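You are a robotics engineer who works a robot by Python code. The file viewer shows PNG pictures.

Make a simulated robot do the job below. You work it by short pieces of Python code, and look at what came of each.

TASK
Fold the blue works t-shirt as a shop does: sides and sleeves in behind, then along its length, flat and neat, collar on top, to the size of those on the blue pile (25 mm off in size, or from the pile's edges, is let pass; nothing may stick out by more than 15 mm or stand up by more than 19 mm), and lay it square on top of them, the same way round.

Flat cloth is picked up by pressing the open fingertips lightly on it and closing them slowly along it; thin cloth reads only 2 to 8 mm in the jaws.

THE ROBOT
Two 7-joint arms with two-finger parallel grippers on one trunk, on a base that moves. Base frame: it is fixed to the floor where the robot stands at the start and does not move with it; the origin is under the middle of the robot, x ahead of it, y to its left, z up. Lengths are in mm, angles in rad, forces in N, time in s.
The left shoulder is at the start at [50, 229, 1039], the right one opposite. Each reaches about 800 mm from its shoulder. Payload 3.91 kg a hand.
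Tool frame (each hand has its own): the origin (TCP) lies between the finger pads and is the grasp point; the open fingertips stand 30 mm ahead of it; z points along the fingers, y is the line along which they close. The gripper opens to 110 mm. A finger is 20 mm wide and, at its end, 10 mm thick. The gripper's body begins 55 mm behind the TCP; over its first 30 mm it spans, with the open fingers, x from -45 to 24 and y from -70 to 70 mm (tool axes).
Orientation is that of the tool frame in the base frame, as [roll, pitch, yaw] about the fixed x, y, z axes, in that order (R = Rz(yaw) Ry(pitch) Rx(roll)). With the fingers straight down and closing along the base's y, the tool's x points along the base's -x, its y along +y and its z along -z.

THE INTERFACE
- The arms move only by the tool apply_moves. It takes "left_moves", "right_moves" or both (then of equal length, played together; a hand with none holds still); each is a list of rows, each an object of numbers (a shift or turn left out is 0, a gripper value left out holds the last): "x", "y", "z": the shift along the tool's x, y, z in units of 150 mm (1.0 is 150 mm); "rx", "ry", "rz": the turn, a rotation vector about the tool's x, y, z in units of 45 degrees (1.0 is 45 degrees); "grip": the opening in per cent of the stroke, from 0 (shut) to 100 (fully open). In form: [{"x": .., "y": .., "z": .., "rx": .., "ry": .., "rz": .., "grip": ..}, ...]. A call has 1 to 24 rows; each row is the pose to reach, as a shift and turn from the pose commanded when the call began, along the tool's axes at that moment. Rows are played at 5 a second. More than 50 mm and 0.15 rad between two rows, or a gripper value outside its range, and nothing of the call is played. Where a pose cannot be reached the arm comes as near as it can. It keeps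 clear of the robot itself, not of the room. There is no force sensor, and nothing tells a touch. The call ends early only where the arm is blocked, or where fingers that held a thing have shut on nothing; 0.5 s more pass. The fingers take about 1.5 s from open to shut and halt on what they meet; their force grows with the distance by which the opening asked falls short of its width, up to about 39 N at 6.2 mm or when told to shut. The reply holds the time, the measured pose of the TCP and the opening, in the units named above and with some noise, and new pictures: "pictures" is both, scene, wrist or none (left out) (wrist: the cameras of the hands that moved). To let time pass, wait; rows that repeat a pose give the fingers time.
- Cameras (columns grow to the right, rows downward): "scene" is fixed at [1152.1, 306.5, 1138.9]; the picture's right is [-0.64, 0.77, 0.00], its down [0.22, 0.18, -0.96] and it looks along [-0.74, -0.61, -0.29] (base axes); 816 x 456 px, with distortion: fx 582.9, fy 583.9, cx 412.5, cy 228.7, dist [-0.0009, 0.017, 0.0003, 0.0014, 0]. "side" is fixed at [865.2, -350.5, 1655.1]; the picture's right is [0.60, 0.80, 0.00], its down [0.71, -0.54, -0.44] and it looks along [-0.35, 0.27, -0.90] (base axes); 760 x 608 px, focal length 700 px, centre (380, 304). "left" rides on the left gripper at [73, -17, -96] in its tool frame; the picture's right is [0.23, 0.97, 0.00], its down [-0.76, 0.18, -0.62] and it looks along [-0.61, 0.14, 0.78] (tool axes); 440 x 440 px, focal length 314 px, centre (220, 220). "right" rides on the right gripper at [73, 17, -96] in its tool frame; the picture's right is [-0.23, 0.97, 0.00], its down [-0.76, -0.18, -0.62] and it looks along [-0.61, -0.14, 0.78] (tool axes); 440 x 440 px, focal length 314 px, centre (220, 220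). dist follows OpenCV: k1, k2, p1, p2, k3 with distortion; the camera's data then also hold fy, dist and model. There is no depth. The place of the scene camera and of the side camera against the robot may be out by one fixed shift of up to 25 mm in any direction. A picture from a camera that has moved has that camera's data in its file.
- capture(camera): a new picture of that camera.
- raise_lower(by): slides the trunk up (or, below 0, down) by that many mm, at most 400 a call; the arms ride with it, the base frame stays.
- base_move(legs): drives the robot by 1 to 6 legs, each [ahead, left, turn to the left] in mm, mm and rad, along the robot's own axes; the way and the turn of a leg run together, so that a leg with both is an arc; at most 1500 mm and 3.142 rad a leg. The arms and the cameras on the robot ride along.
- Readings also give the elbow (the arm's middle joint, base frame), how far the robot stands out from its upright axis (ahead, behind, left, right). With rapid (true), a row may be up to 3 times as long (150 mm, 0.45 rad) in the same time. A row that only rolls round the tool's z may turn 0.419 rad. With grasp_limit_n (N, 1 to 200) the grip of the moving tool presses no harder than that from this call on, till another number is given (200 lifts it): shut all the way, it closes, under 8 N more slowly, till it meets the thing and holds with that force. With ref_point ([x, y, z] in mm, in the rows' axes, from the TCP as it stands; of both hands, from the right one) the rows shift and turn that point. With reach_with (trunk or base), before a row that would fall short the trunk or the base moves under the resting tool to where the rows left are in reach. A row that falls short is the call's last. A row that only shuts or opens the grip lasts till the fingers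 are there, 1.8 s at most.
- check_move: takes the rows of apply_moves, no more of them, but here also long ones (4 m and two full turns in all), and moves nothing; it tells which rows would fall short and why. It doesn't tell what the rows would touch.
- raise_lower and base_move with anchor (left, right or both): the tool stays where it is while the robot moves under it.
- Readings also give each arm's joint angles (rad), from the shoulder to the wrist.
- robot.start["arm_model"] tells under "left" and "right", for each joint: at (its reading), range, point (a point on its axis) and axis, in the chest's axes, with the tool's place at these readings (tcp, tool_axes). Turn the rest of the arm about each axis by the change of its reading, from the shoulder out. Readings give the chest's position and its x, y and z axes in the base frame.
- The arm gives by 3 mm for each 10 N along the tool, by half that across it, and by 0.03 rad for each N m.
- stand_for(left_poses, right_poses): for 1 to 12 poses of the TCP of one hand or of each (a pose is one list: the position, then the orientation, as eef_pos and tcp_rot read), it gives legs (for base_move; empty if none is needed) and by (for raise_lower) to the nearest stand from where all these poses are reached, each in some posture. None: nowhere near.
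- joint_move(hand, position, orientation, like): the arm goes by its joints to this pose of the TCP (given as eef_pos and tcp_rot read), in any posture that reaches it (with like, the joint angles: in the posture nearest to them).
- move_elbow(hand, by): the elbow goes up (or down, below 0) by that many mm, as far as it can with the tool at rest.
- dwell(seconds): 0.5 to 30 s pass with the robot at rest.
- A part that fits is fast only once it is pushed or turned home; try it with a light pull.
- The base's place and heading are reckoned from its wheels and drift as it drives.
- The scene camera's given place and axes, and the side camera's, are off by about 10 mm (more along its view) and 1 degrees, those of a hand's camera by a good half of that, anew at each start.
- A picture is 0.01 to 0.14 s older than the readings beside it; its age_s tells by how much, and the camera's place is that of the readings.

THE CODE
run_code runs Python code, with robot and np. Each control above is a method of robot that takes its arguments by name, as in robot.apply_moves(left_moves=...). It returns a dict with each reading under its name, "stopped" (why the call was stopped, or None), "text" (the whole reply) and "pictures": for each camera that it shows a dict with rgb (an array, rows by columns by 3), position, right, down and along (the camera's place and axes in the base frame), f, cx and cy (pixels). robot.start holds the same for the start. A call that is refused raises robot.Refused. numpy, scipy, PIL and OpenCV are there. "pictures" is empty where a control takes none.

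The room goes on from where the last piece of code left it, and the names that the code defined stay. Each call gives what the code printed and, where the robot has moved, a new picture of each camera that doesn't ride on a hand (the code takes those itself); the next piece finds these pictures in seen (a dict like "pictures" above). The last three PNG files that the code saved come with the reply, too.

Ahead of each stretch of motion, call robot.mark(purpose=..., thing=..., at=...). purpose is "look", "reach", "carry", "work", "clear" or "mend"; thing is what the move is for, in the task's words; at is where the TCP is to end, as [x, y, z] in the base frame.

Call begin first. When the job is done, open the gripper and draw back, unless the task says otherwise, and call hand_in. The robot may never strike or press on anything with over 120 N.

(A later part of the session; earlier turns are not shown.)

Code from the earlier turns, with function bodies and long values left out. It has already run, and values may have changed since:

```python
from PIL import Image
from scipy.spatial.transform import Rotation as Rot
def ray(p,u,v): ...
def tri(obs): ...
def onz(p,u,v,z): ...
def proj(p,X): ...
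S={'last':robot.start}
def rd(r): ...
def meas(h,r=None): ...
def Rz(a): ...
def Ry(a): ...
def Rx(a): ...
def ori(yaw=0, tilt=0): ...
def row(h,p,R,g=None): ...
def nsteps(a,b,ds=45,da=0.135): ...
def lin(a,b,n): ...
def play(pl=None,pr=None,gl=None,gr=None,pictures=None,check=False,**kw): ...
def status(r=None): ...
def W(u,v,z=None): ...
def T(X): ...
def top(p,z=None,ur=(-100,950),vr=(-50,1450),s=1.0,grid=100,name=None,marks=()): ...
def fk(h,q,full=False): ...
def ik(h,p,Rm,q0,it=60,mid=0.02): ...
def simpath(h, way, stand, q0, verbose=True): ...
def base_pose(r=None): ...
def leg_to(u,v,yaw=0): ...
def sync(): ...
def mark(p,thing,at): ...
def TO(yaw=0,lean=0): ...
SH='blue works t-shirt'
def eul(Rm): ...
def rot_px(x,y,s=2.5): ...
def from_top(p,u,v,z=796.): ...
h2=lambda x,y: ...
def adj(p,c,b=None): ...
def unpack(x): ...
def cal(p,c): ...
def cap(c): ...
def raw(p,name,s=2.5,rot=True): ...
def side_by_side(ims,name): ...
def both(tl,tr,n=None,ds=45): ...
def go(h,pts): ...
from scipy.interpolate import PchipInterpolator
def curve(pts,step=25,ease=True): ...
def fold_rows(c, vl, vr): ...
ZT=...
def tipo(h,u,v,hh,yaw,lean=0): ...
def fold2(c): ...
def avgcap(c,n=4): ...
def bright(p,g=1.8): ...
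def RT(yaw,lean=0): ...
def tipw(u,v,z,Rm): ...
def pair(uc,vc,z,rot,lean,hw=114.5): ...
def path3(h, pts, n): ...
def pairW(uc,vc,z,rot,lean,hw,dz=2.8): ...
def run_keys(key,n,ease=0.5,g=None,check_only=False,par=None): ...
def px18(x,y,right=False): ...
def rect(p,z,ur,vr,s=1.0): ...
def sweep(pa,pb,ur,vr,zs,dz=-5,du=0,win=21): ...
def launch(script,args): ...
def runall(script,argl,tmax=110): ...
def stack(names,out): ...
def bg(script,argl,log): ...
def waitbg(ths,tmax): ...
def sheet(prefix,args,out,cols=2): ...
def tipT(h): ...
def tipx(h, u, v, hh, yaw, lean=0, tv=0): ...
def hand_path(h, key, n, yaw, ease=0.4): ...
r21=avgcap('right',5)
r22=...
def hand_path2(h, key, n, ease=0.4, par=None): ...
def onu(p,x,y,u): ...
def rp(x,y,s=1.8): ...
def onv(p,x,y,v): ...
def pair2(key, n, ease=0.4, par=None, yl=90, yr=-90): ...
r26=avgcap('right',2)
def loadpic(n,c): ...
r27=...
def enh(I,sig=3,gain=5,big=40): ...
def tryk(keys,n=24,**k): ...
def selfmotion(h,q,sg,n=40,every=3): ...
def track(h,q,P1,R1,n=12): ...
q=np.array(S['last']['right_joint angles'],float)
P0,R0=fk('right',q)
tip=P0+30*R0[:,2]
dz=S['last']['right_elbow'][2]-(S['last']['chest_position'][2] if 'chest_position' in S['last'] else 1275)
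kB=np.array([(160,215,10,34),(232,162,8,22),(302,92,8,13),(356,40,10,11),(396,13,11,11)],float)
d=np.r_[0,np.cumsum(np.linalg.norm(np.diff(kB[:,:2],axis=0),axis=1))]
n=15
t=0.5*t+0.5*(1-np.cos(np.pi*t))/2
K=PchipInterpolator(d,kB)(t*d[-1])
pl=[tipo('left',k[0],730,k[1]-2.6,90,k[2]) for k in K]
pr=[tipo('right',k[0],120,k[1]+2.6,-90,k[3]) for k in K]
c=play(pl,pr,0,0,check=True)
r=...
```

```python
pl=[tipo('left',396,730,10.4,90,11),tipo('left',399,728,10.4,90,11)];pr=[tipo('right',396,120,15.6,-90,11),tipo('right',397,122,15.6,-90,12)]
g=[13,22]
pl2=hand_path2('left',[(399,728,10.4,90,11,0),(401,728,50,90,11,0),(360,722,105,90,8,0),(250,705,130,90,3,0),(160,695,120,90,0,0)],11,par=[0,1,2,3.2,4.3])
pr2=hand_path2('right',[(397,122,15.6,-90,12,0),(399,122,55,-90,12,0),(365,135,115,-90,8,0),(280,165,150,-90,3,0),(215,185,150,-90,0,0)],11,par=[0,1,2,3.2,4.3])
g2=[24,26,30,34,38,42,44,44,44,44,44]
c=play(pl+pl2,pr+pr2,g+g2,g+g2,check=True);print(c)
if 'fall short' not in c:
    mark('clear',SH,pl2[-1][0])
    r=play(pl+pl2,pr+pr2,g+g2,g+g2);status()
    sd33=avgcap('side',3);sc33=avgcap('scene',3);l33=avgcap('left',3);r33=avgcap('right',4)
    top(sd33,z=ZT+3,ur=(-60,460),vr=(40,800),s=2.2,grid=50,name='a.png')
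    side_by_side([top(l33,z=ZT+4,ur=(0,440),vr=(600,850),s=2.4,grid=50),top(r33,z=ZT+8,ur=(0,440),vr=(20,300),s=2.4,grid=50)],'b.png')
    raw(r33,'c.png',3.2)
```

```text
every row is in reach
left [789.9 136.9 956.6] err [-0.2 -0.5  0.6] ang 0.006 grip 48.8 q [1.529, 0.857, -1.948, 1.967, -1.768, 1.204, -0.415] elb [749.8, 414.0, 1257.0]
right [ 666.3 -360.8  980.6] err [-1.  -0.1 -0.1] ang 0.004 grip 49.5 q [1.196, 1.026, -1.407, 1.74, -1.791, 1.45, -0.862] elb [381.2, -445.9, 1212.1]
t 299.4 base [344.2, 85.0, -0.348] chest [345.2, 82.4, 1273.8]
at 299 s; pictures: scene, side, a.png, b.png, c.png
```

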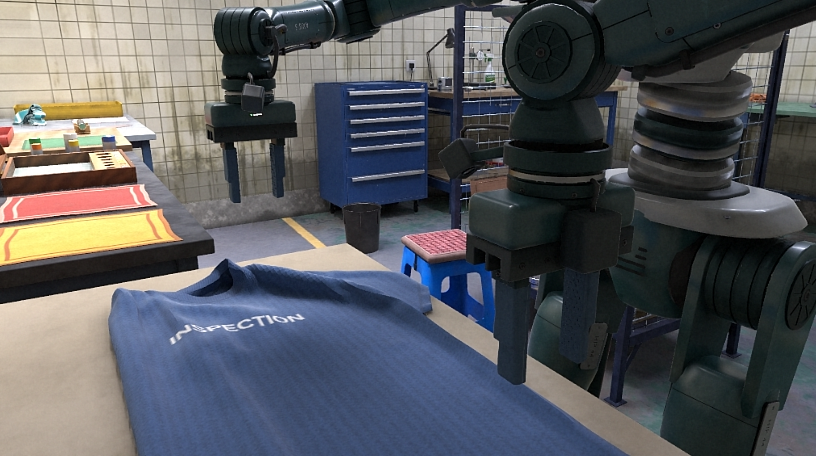

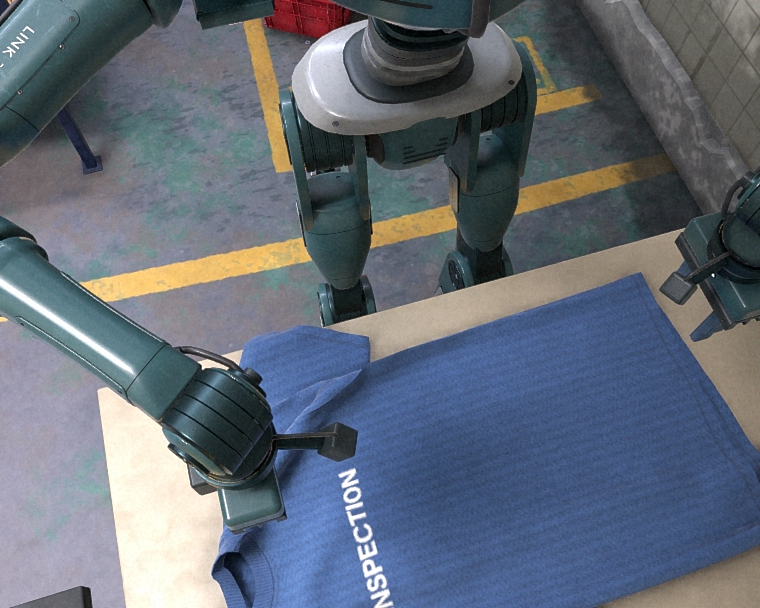

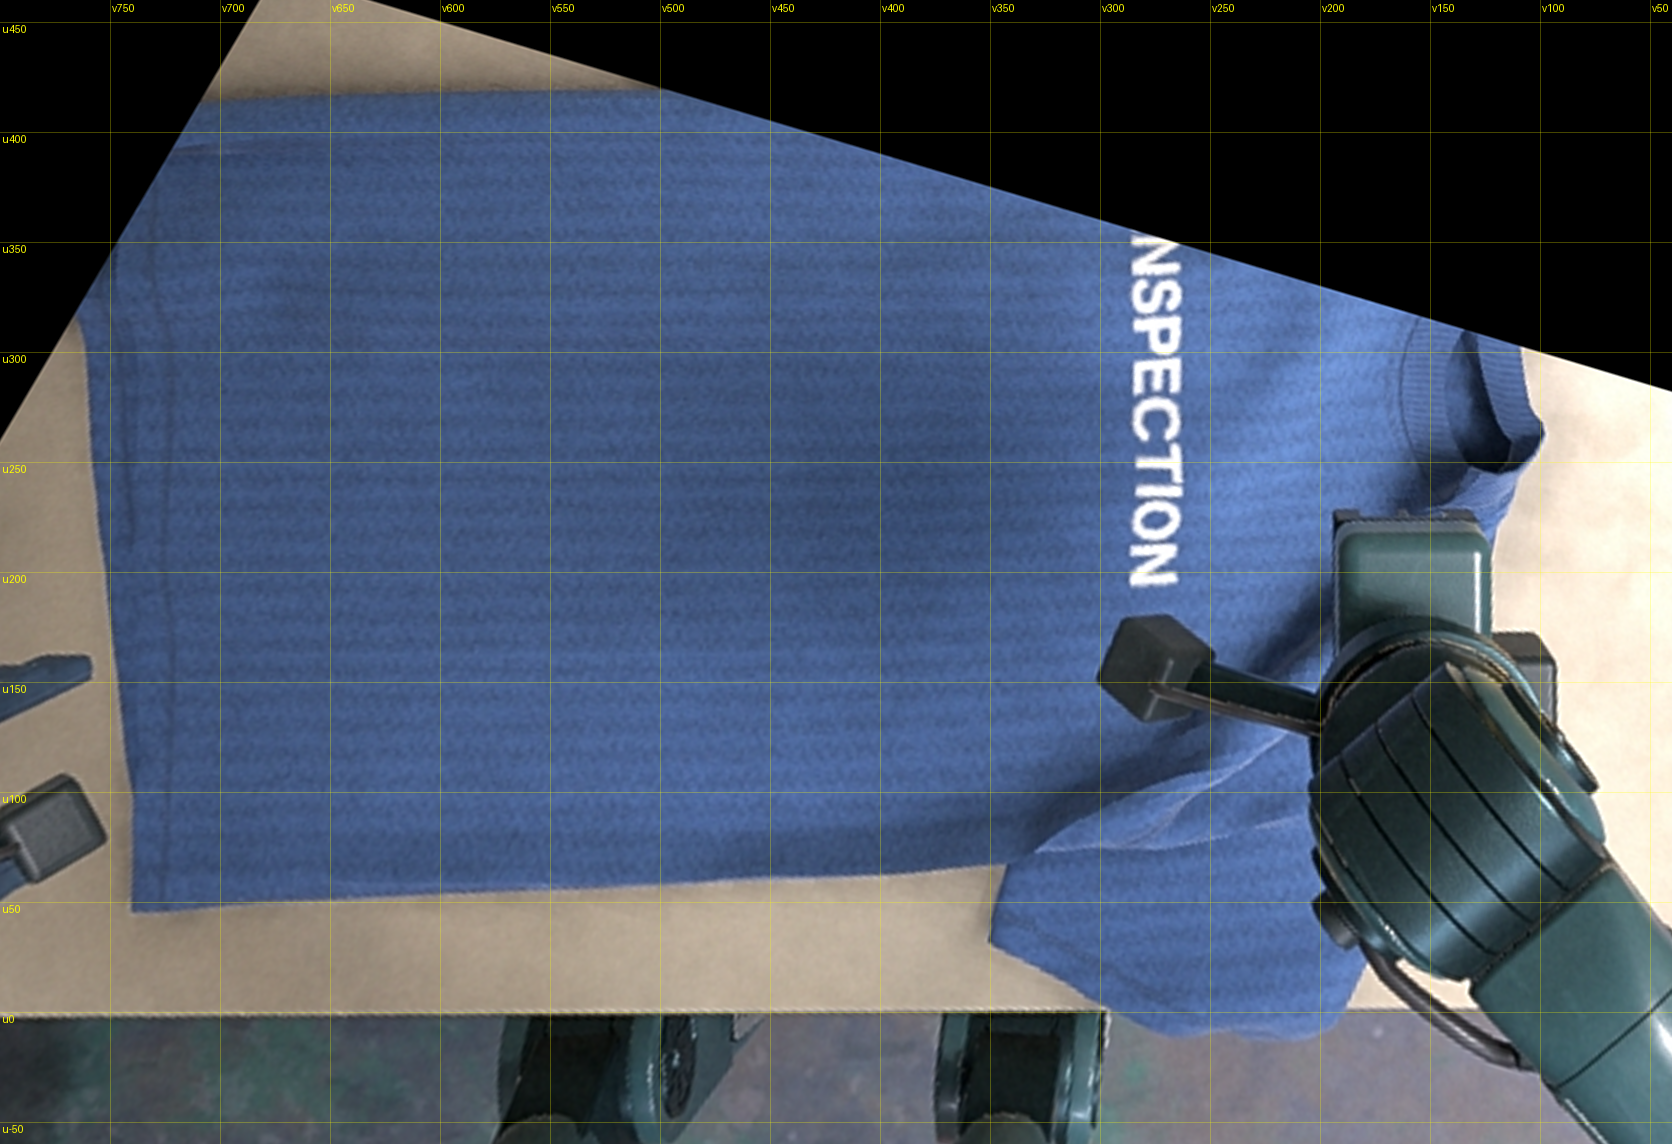

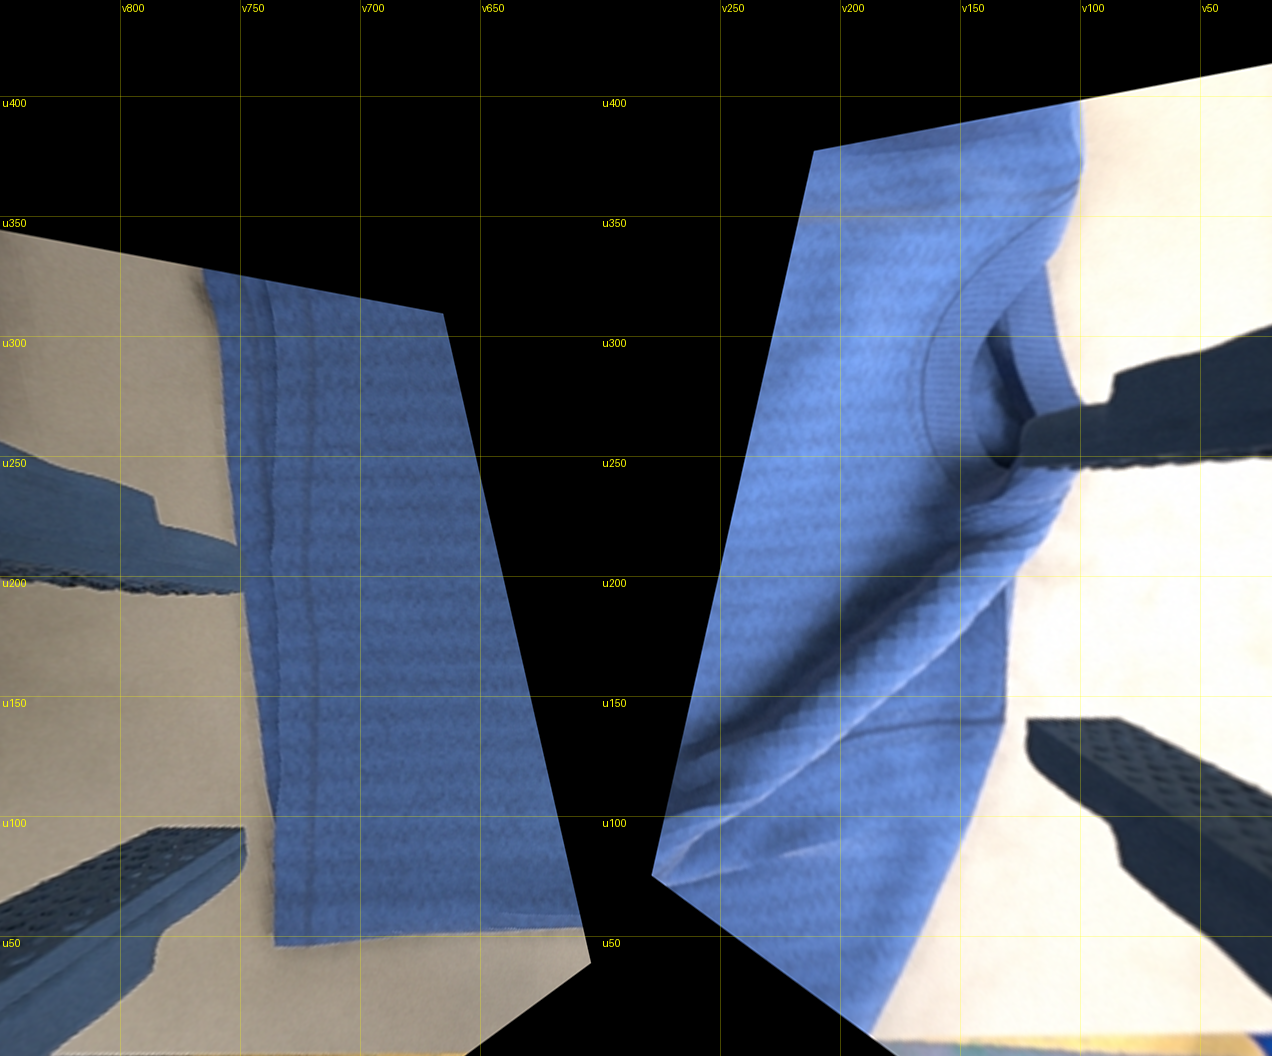

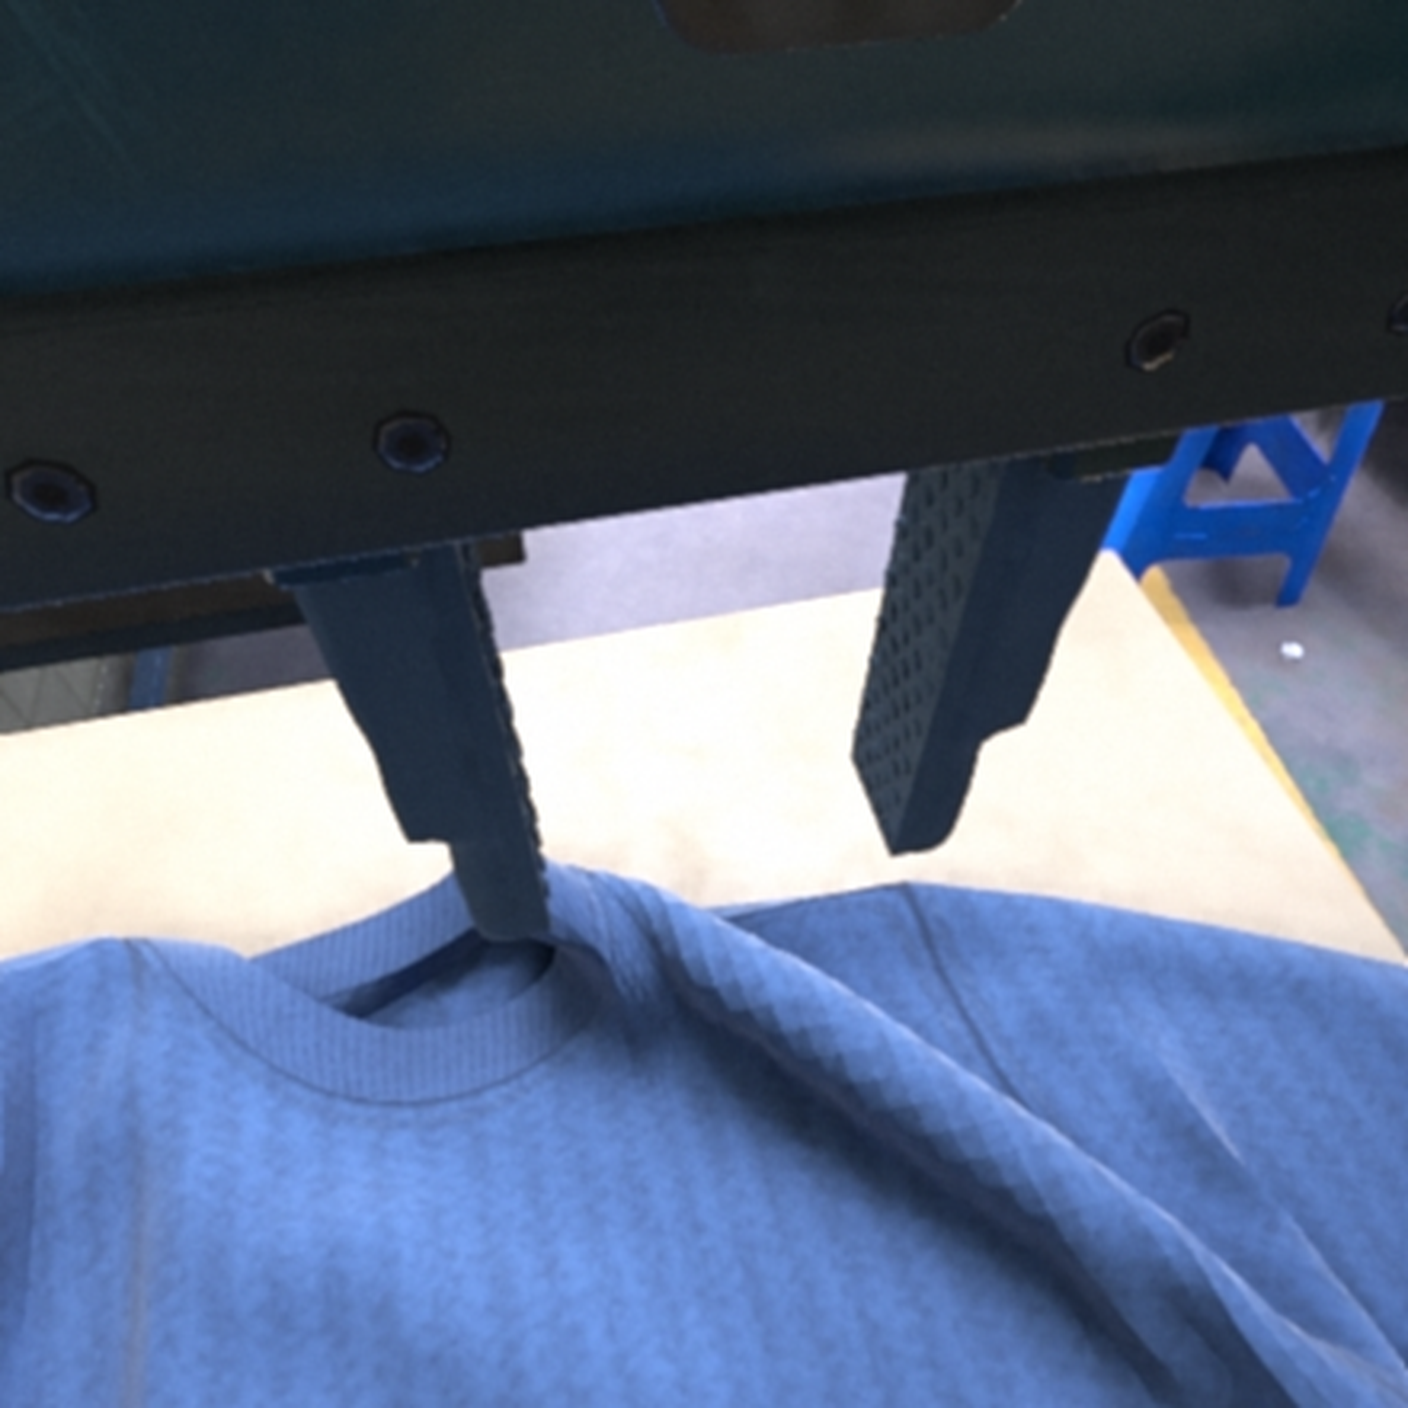

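```python
pr=hand_path2('right',[(215,185,150,-90,0,0),(160,170,115,-90,0,0),(125,162,62,-90,0,0)],6,par=[0,1,2],ease=0.6)
pl=hand_path2('left',[(160,695,120,90,0,0),(155,710,50,90,0,0)],6,par=[0,1],ease=0.6)
mark('reach',SH,pr[-1][0])
r=play(pl,pr,44,[40,36,32,28,26,26]);status()
r34=avgcap('right',8);sd34=avgcap('side',8);sc34=avgcap('scene',8)
raw(r34,'c.png',3.2)
side_by_side([Image.fromarray(sd34['rgb'][470:608,180:340]).resize((960,828),Image.LANCZOS),Image.fromarray(np.clip((sc34['rgb'][240:340,150:310]/255.)**0.75*255,0,255).astype('u1')).resize((960,600),Image.LANCZOS)],'b.png')
```

```text
left [790.4 153.1 886. ] err [-0.1 -0.1  0. ] ang 0.004 grip 48.8 q [1.396, 0.836, -2.018, 1.862, -1.887, 1.061, -0.431] elb [749.1, 409.9, 1226.9]
right [ 573.7 -351.5  892.6] err [-1.2  0.  -0.1] ang 0.005 grip 28.1 q [0.963, 1.204, -1.499, 1.927, -1.969, 1.19, -0.782] elb [317.0, -452.2, 1202.0]
t 301.3 base [344.1, 85.0, -0.348] chest [344.9, 82.4, 1274.5]
at 301 s; pictures: scene, side, c.png, b.png
```

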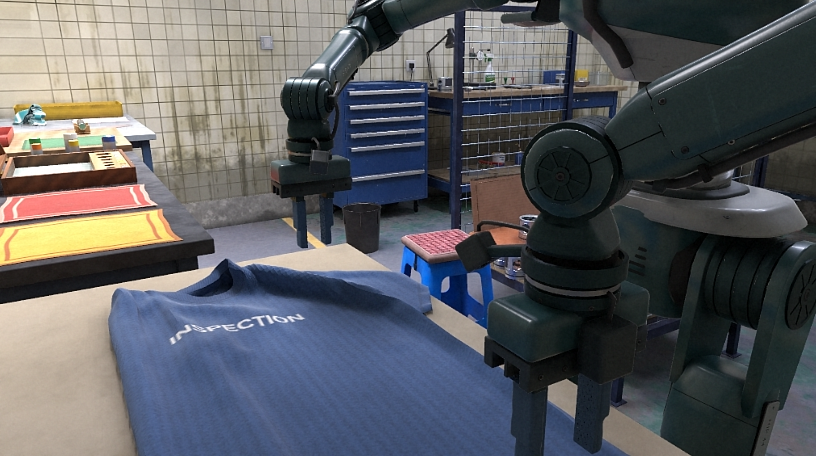

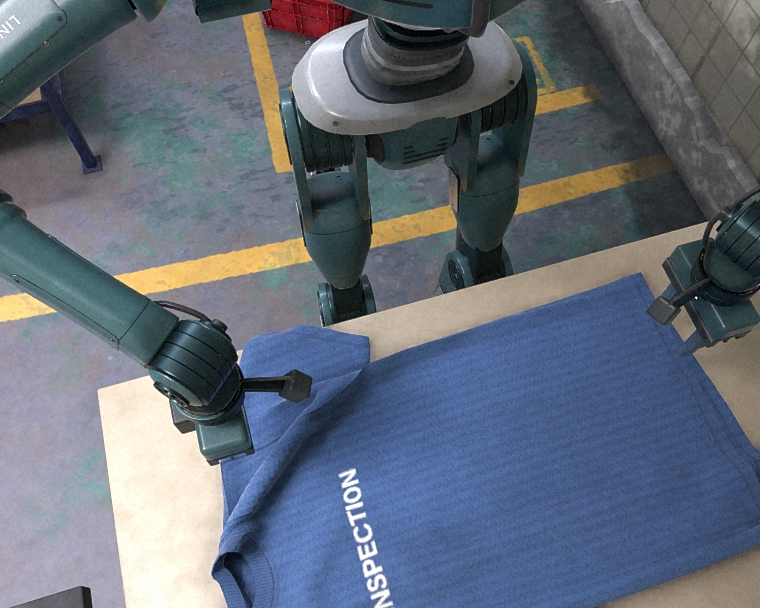

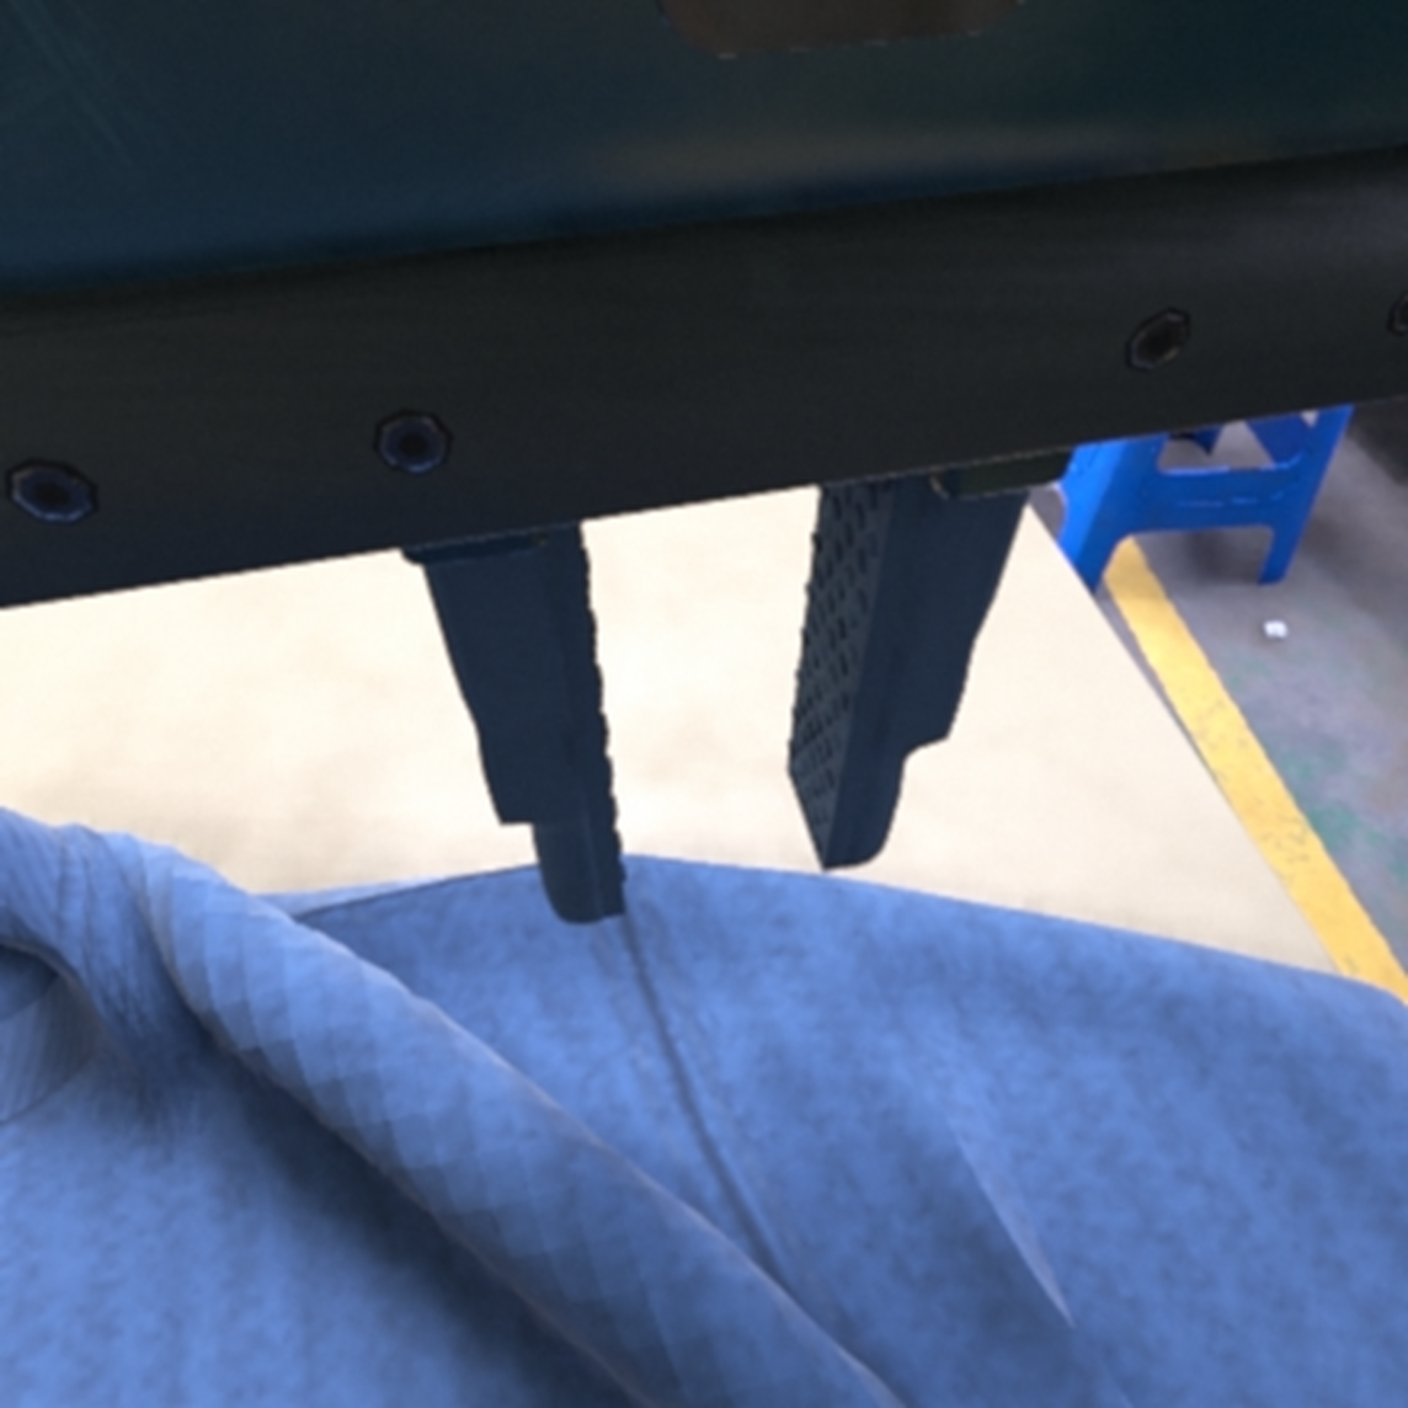

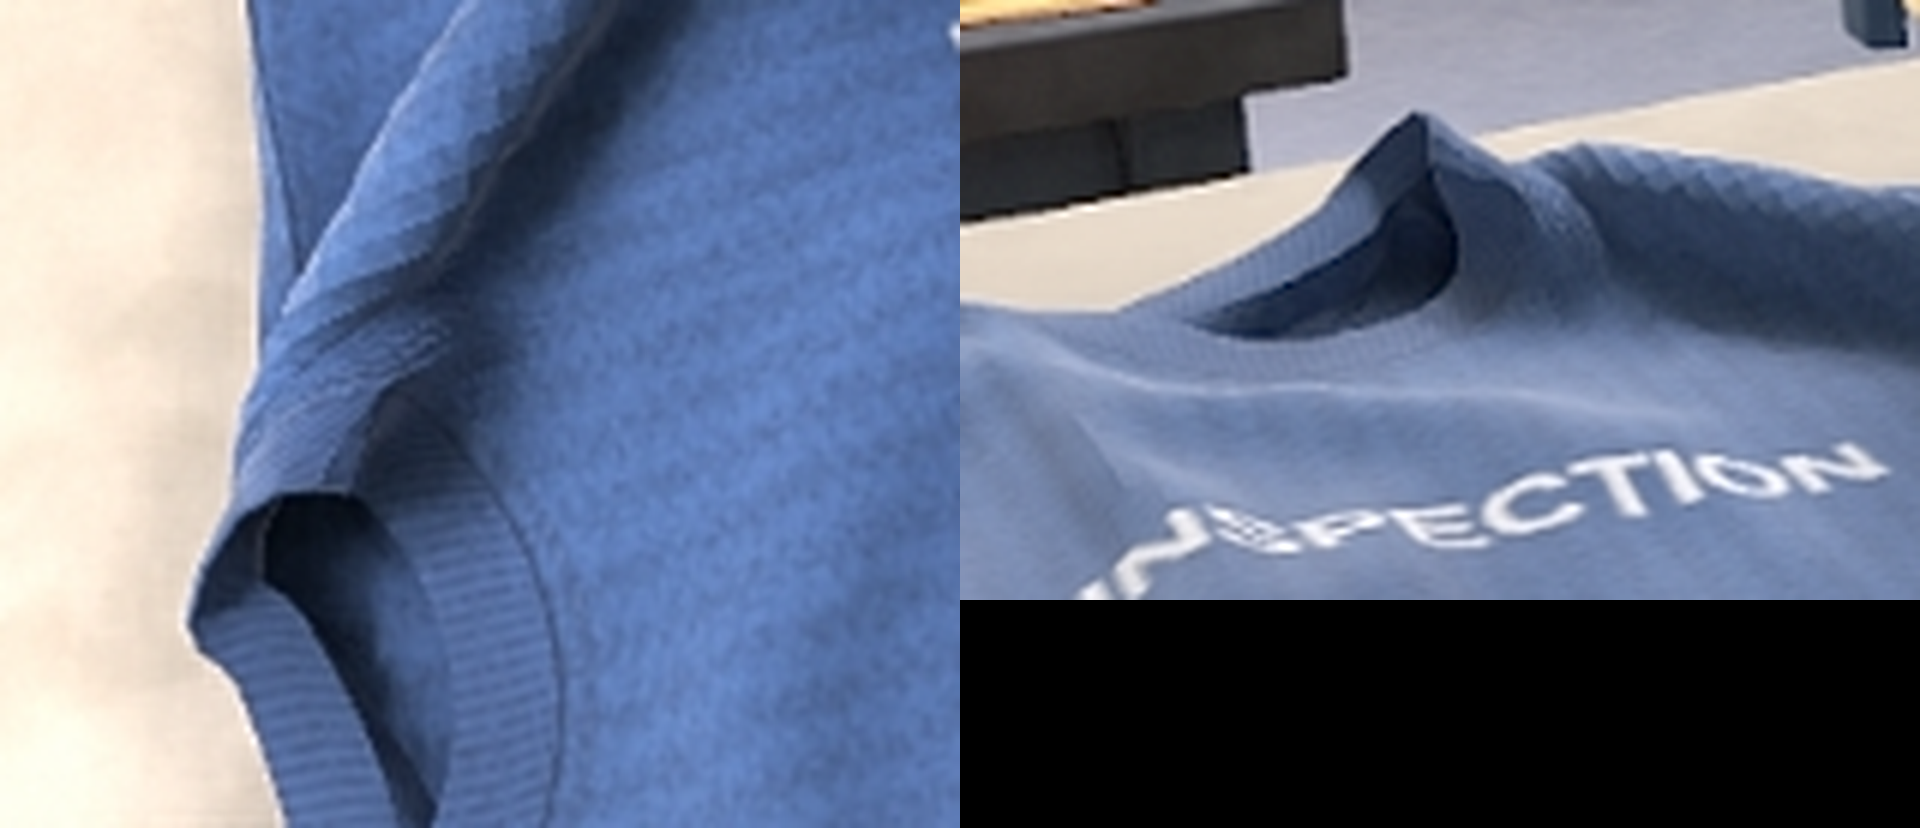

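```python
pr=[tipo('right',127,161,35,-90),tipo('right',128,160,12,-90),tipo('right',128,160,-1,-90)]
for t in [0.08,0.25,0.45,0.65,0.82,0.95,1.0]: pr.append(tipo('right',128-76*t,160-12*t,-1,-90))
c=play(None,pr,None,26,check=True);print(c)
if 'fall short' not in c:
    mark('work',SH,pr[-1][0])
    r=play(None,pr,None,26);status()
    r35=avgcap('right',4);sd35=avgcap('side',6);sc35=avgcap('scene',6)
    top(sd35,z=ZT+3,ur=(-60,460),vr=(40,800),s=2.2,grid=50,name='a.png')
    side_by_side([Image.fromarray(sd35['rgb'][450:608,180:340]).resize((960,948),Image.LANCZOS),Image.fromarray(np.clip((sc35['rgb'][240:360,100:340]/255.)**0.75*255,0,255).astype('u1')).resize((960,480),Image.LANCZOS)],'b.png')
```

```text
every row is in reach
left [790.4 153.4 886.1] err [-0.1  0.2  0.1] ang 0.004 grip 48.8 q [1.396, 0.836, -2.018, 1.862, -1.885, 1.061, -0.431] elb [749.1, 409.9, 1226.9]
right [ 502.8 -339.9  831.3] err [ 1.3 -0.2  1.6] ang 0.006 grip 27.7 q [0.763, 1.279, -1.571, 1.977, -2.168, 0.983, -0.688] elb [283.1, -449.0, 1196.1]
t 303.6 base [344.1, 85.0, -0.348] chest [344.8, 82.9, 1274.3]
at 304 s; pictures: scene, side, a.png, b.png
```

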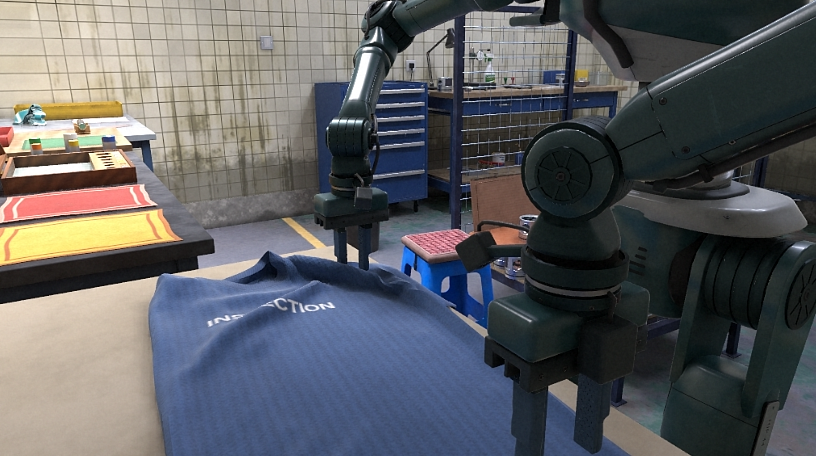

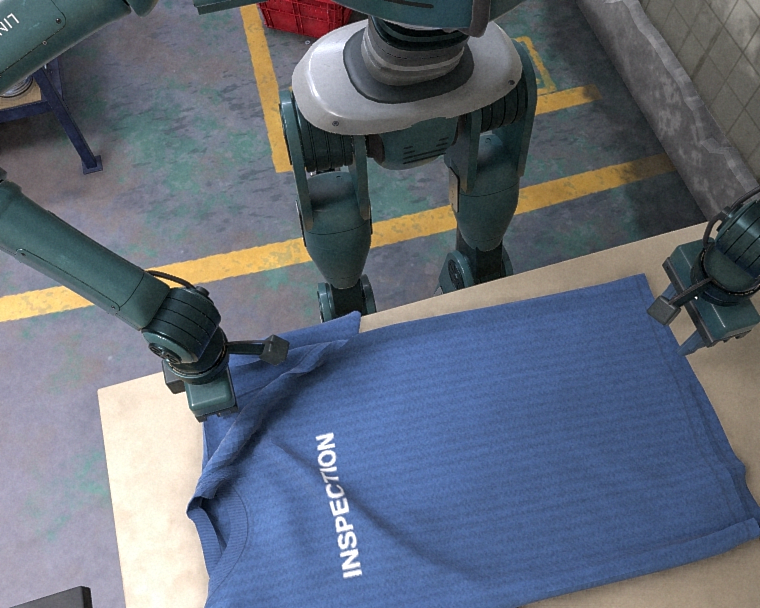

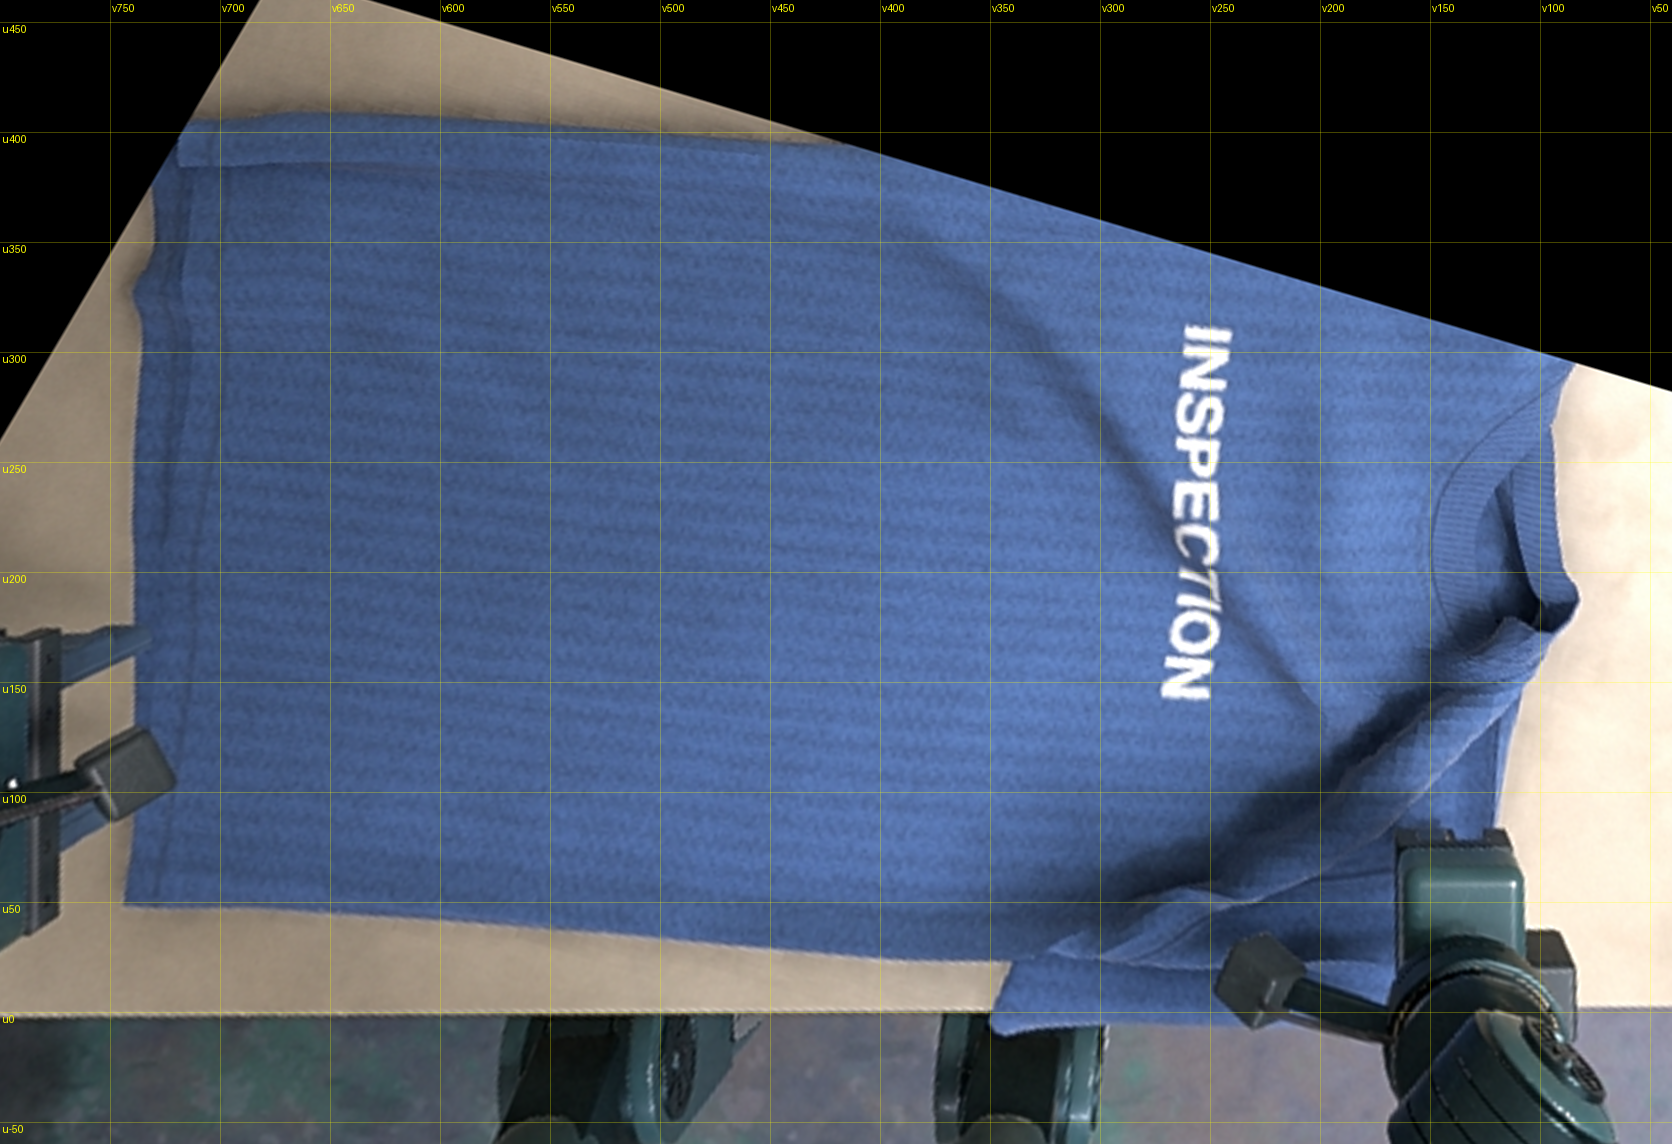

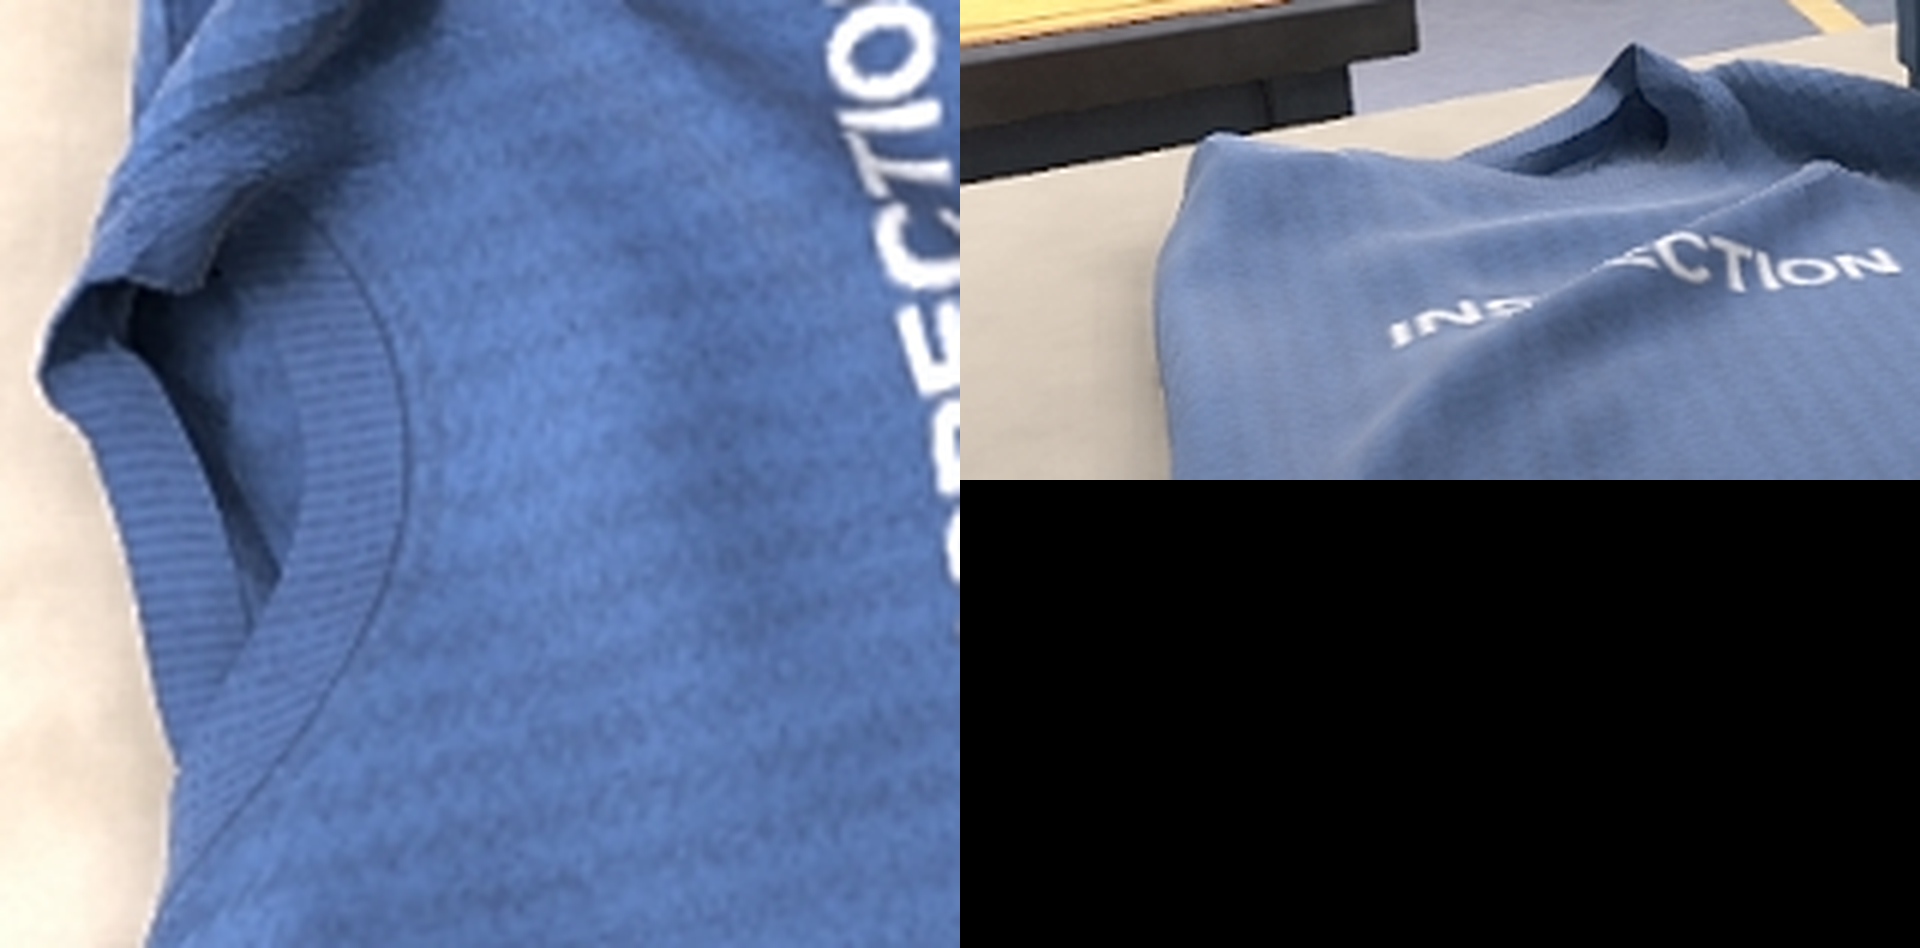

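```python
pr=hand_path2('right',[(52,148,-1,-90,0,0),(54,146,50,-90,0,3),(100,140,95,-90,0,14),(150,150,105,-90,0,30)],9,par=[0,1,2,3],ease=0.5)
c=play(None,pr,None,[30,40,55,70,85,100,100,100,100],check=True);print(c)
if 'fall short' not in c:
    mark('look','snagged collar of the '+SH,pr[-1][0])
    r=play(None,pr,None,[26,30,45,60,75,90,100,100,100]);status()
    r36=avgcap('right',10);raw(r36,'c.png',3.4);print(T(r36['position']))
```

```text
every row is in reach
left [790.4 153.1 886.2] err [-0.1 -0.1  0.2] ang 0.004 grip 48.8 q [1.395, 0.834, -2.018, 1.861, -1.887, 1.061, -0.431] elb [749.0, 410.0, 1227.9]
right [ 588.5 -384.8  932. ] err [-0.6  0.6  0.3] ang 0.006 grip 110.0 q [0.958, 1.328, -1.414, 1.651, -1.183, 1.037, -1.491] elb [285.0, -455.0, 1223.0]
t 306.1 base [344.1, 85.0, -0.348] chest [344.8, 82.5, 1274.7]
[ 169.   150.5 1056.2]
at 306 s; pictures: scene, side, c.png
```

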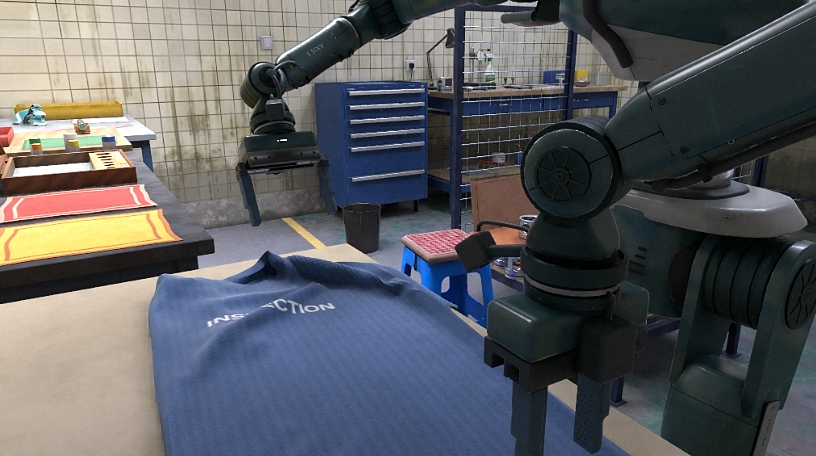

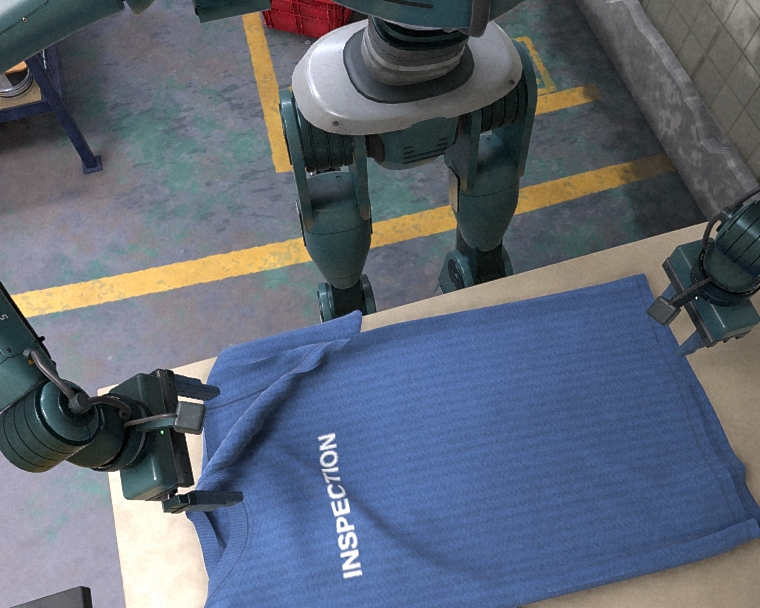

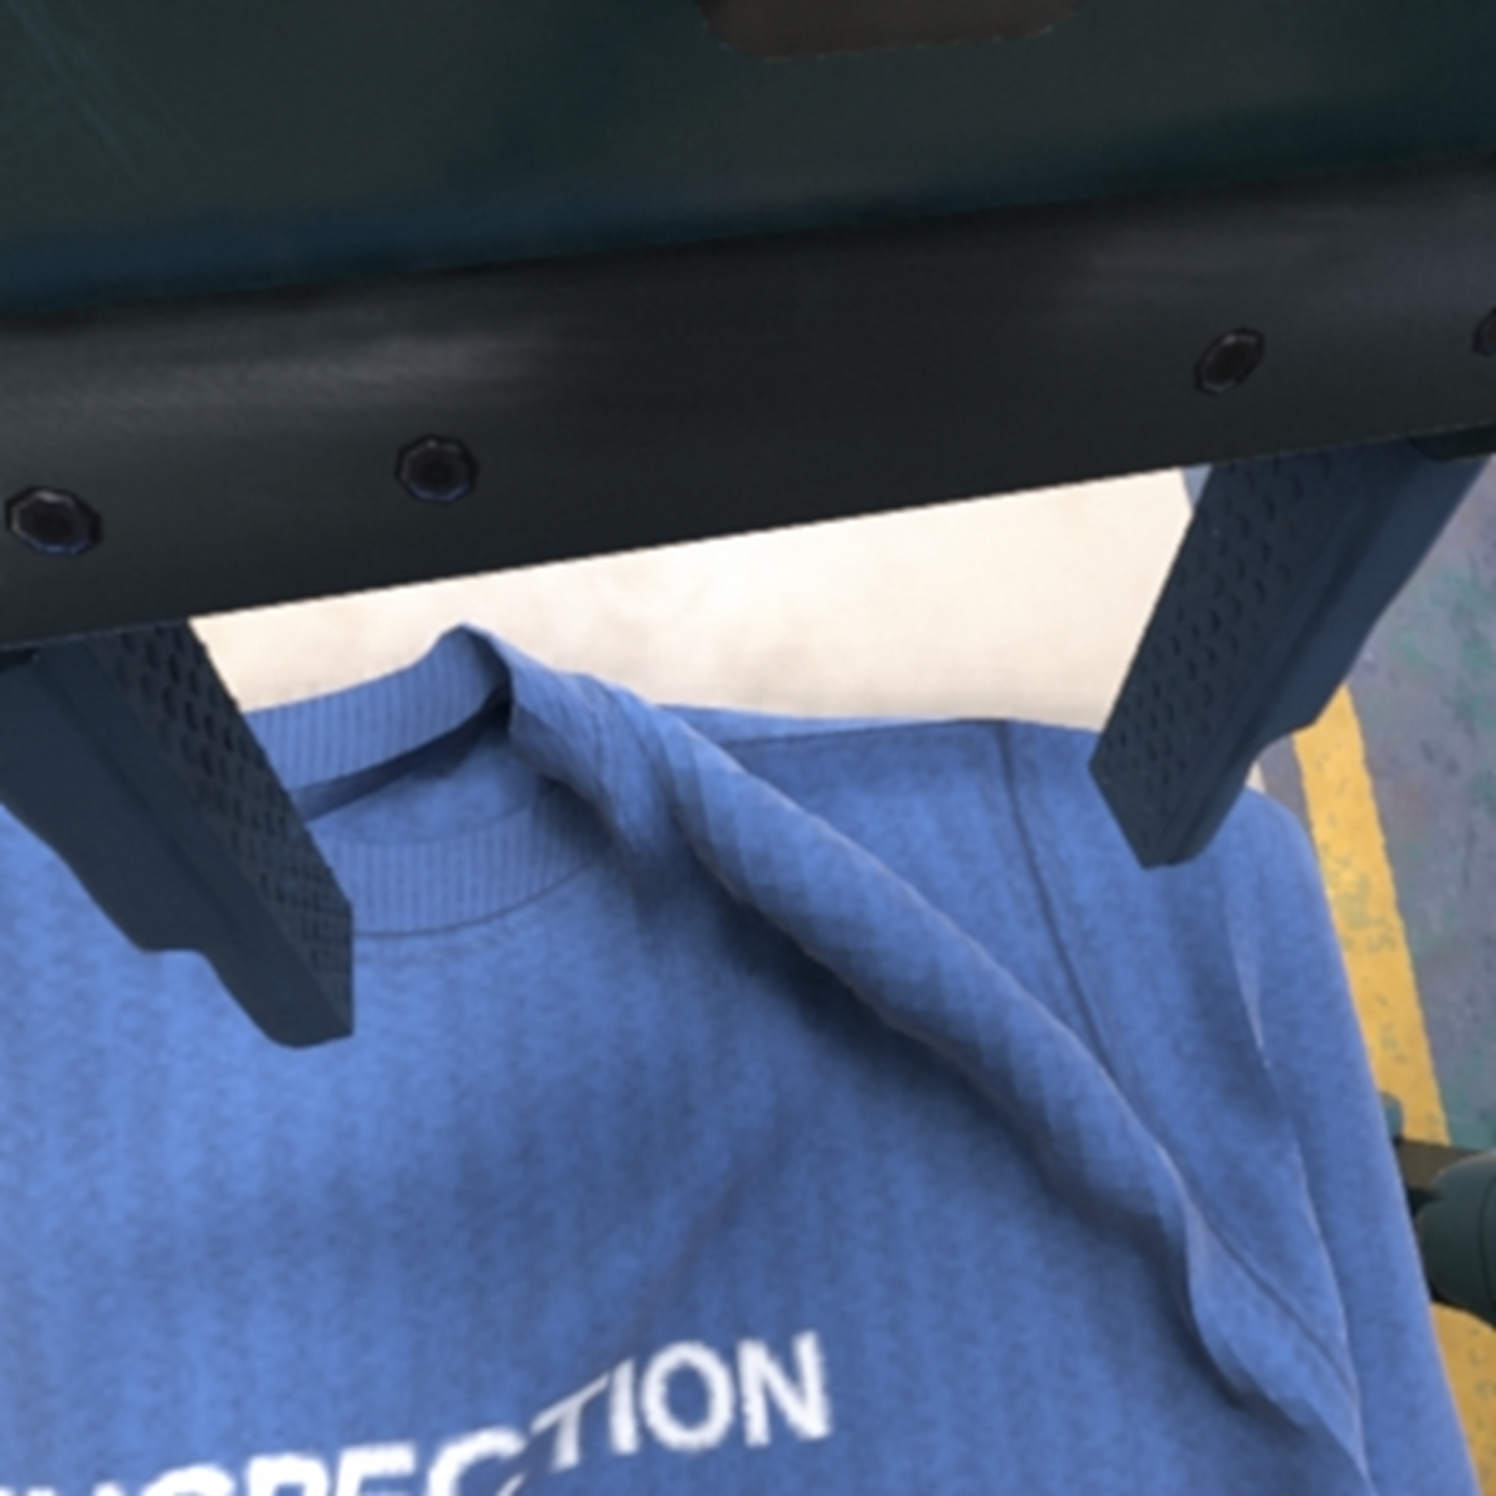

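```python
def crop(p,box,s=8,g=0.8,rot=True):
    I=Image.fromarray(np.clip((p['rgb']/255.)**g*255,0,255).astype('u1'))
    if rot: I=I.rotate(180)
    I=I.crop(box);return I.resize((int(I.width*s),int(I.height*s)),Image.BICUBIC)
r36=avgcap('right',24)
A=crop(r36,(70,165,250,290),9,1.2);A.save('a.png')
side_by_side([crop(r27,(290,205,430,305),6.5,1.0),crop(r26,(100,210,260,380),5,1.0)],'b.png')
side_by_side([raw(r21,None,2),raw(r22,None,2)],'c.png')
```

```text
at 306 s; pictures: a.png, b.png, c.png
```

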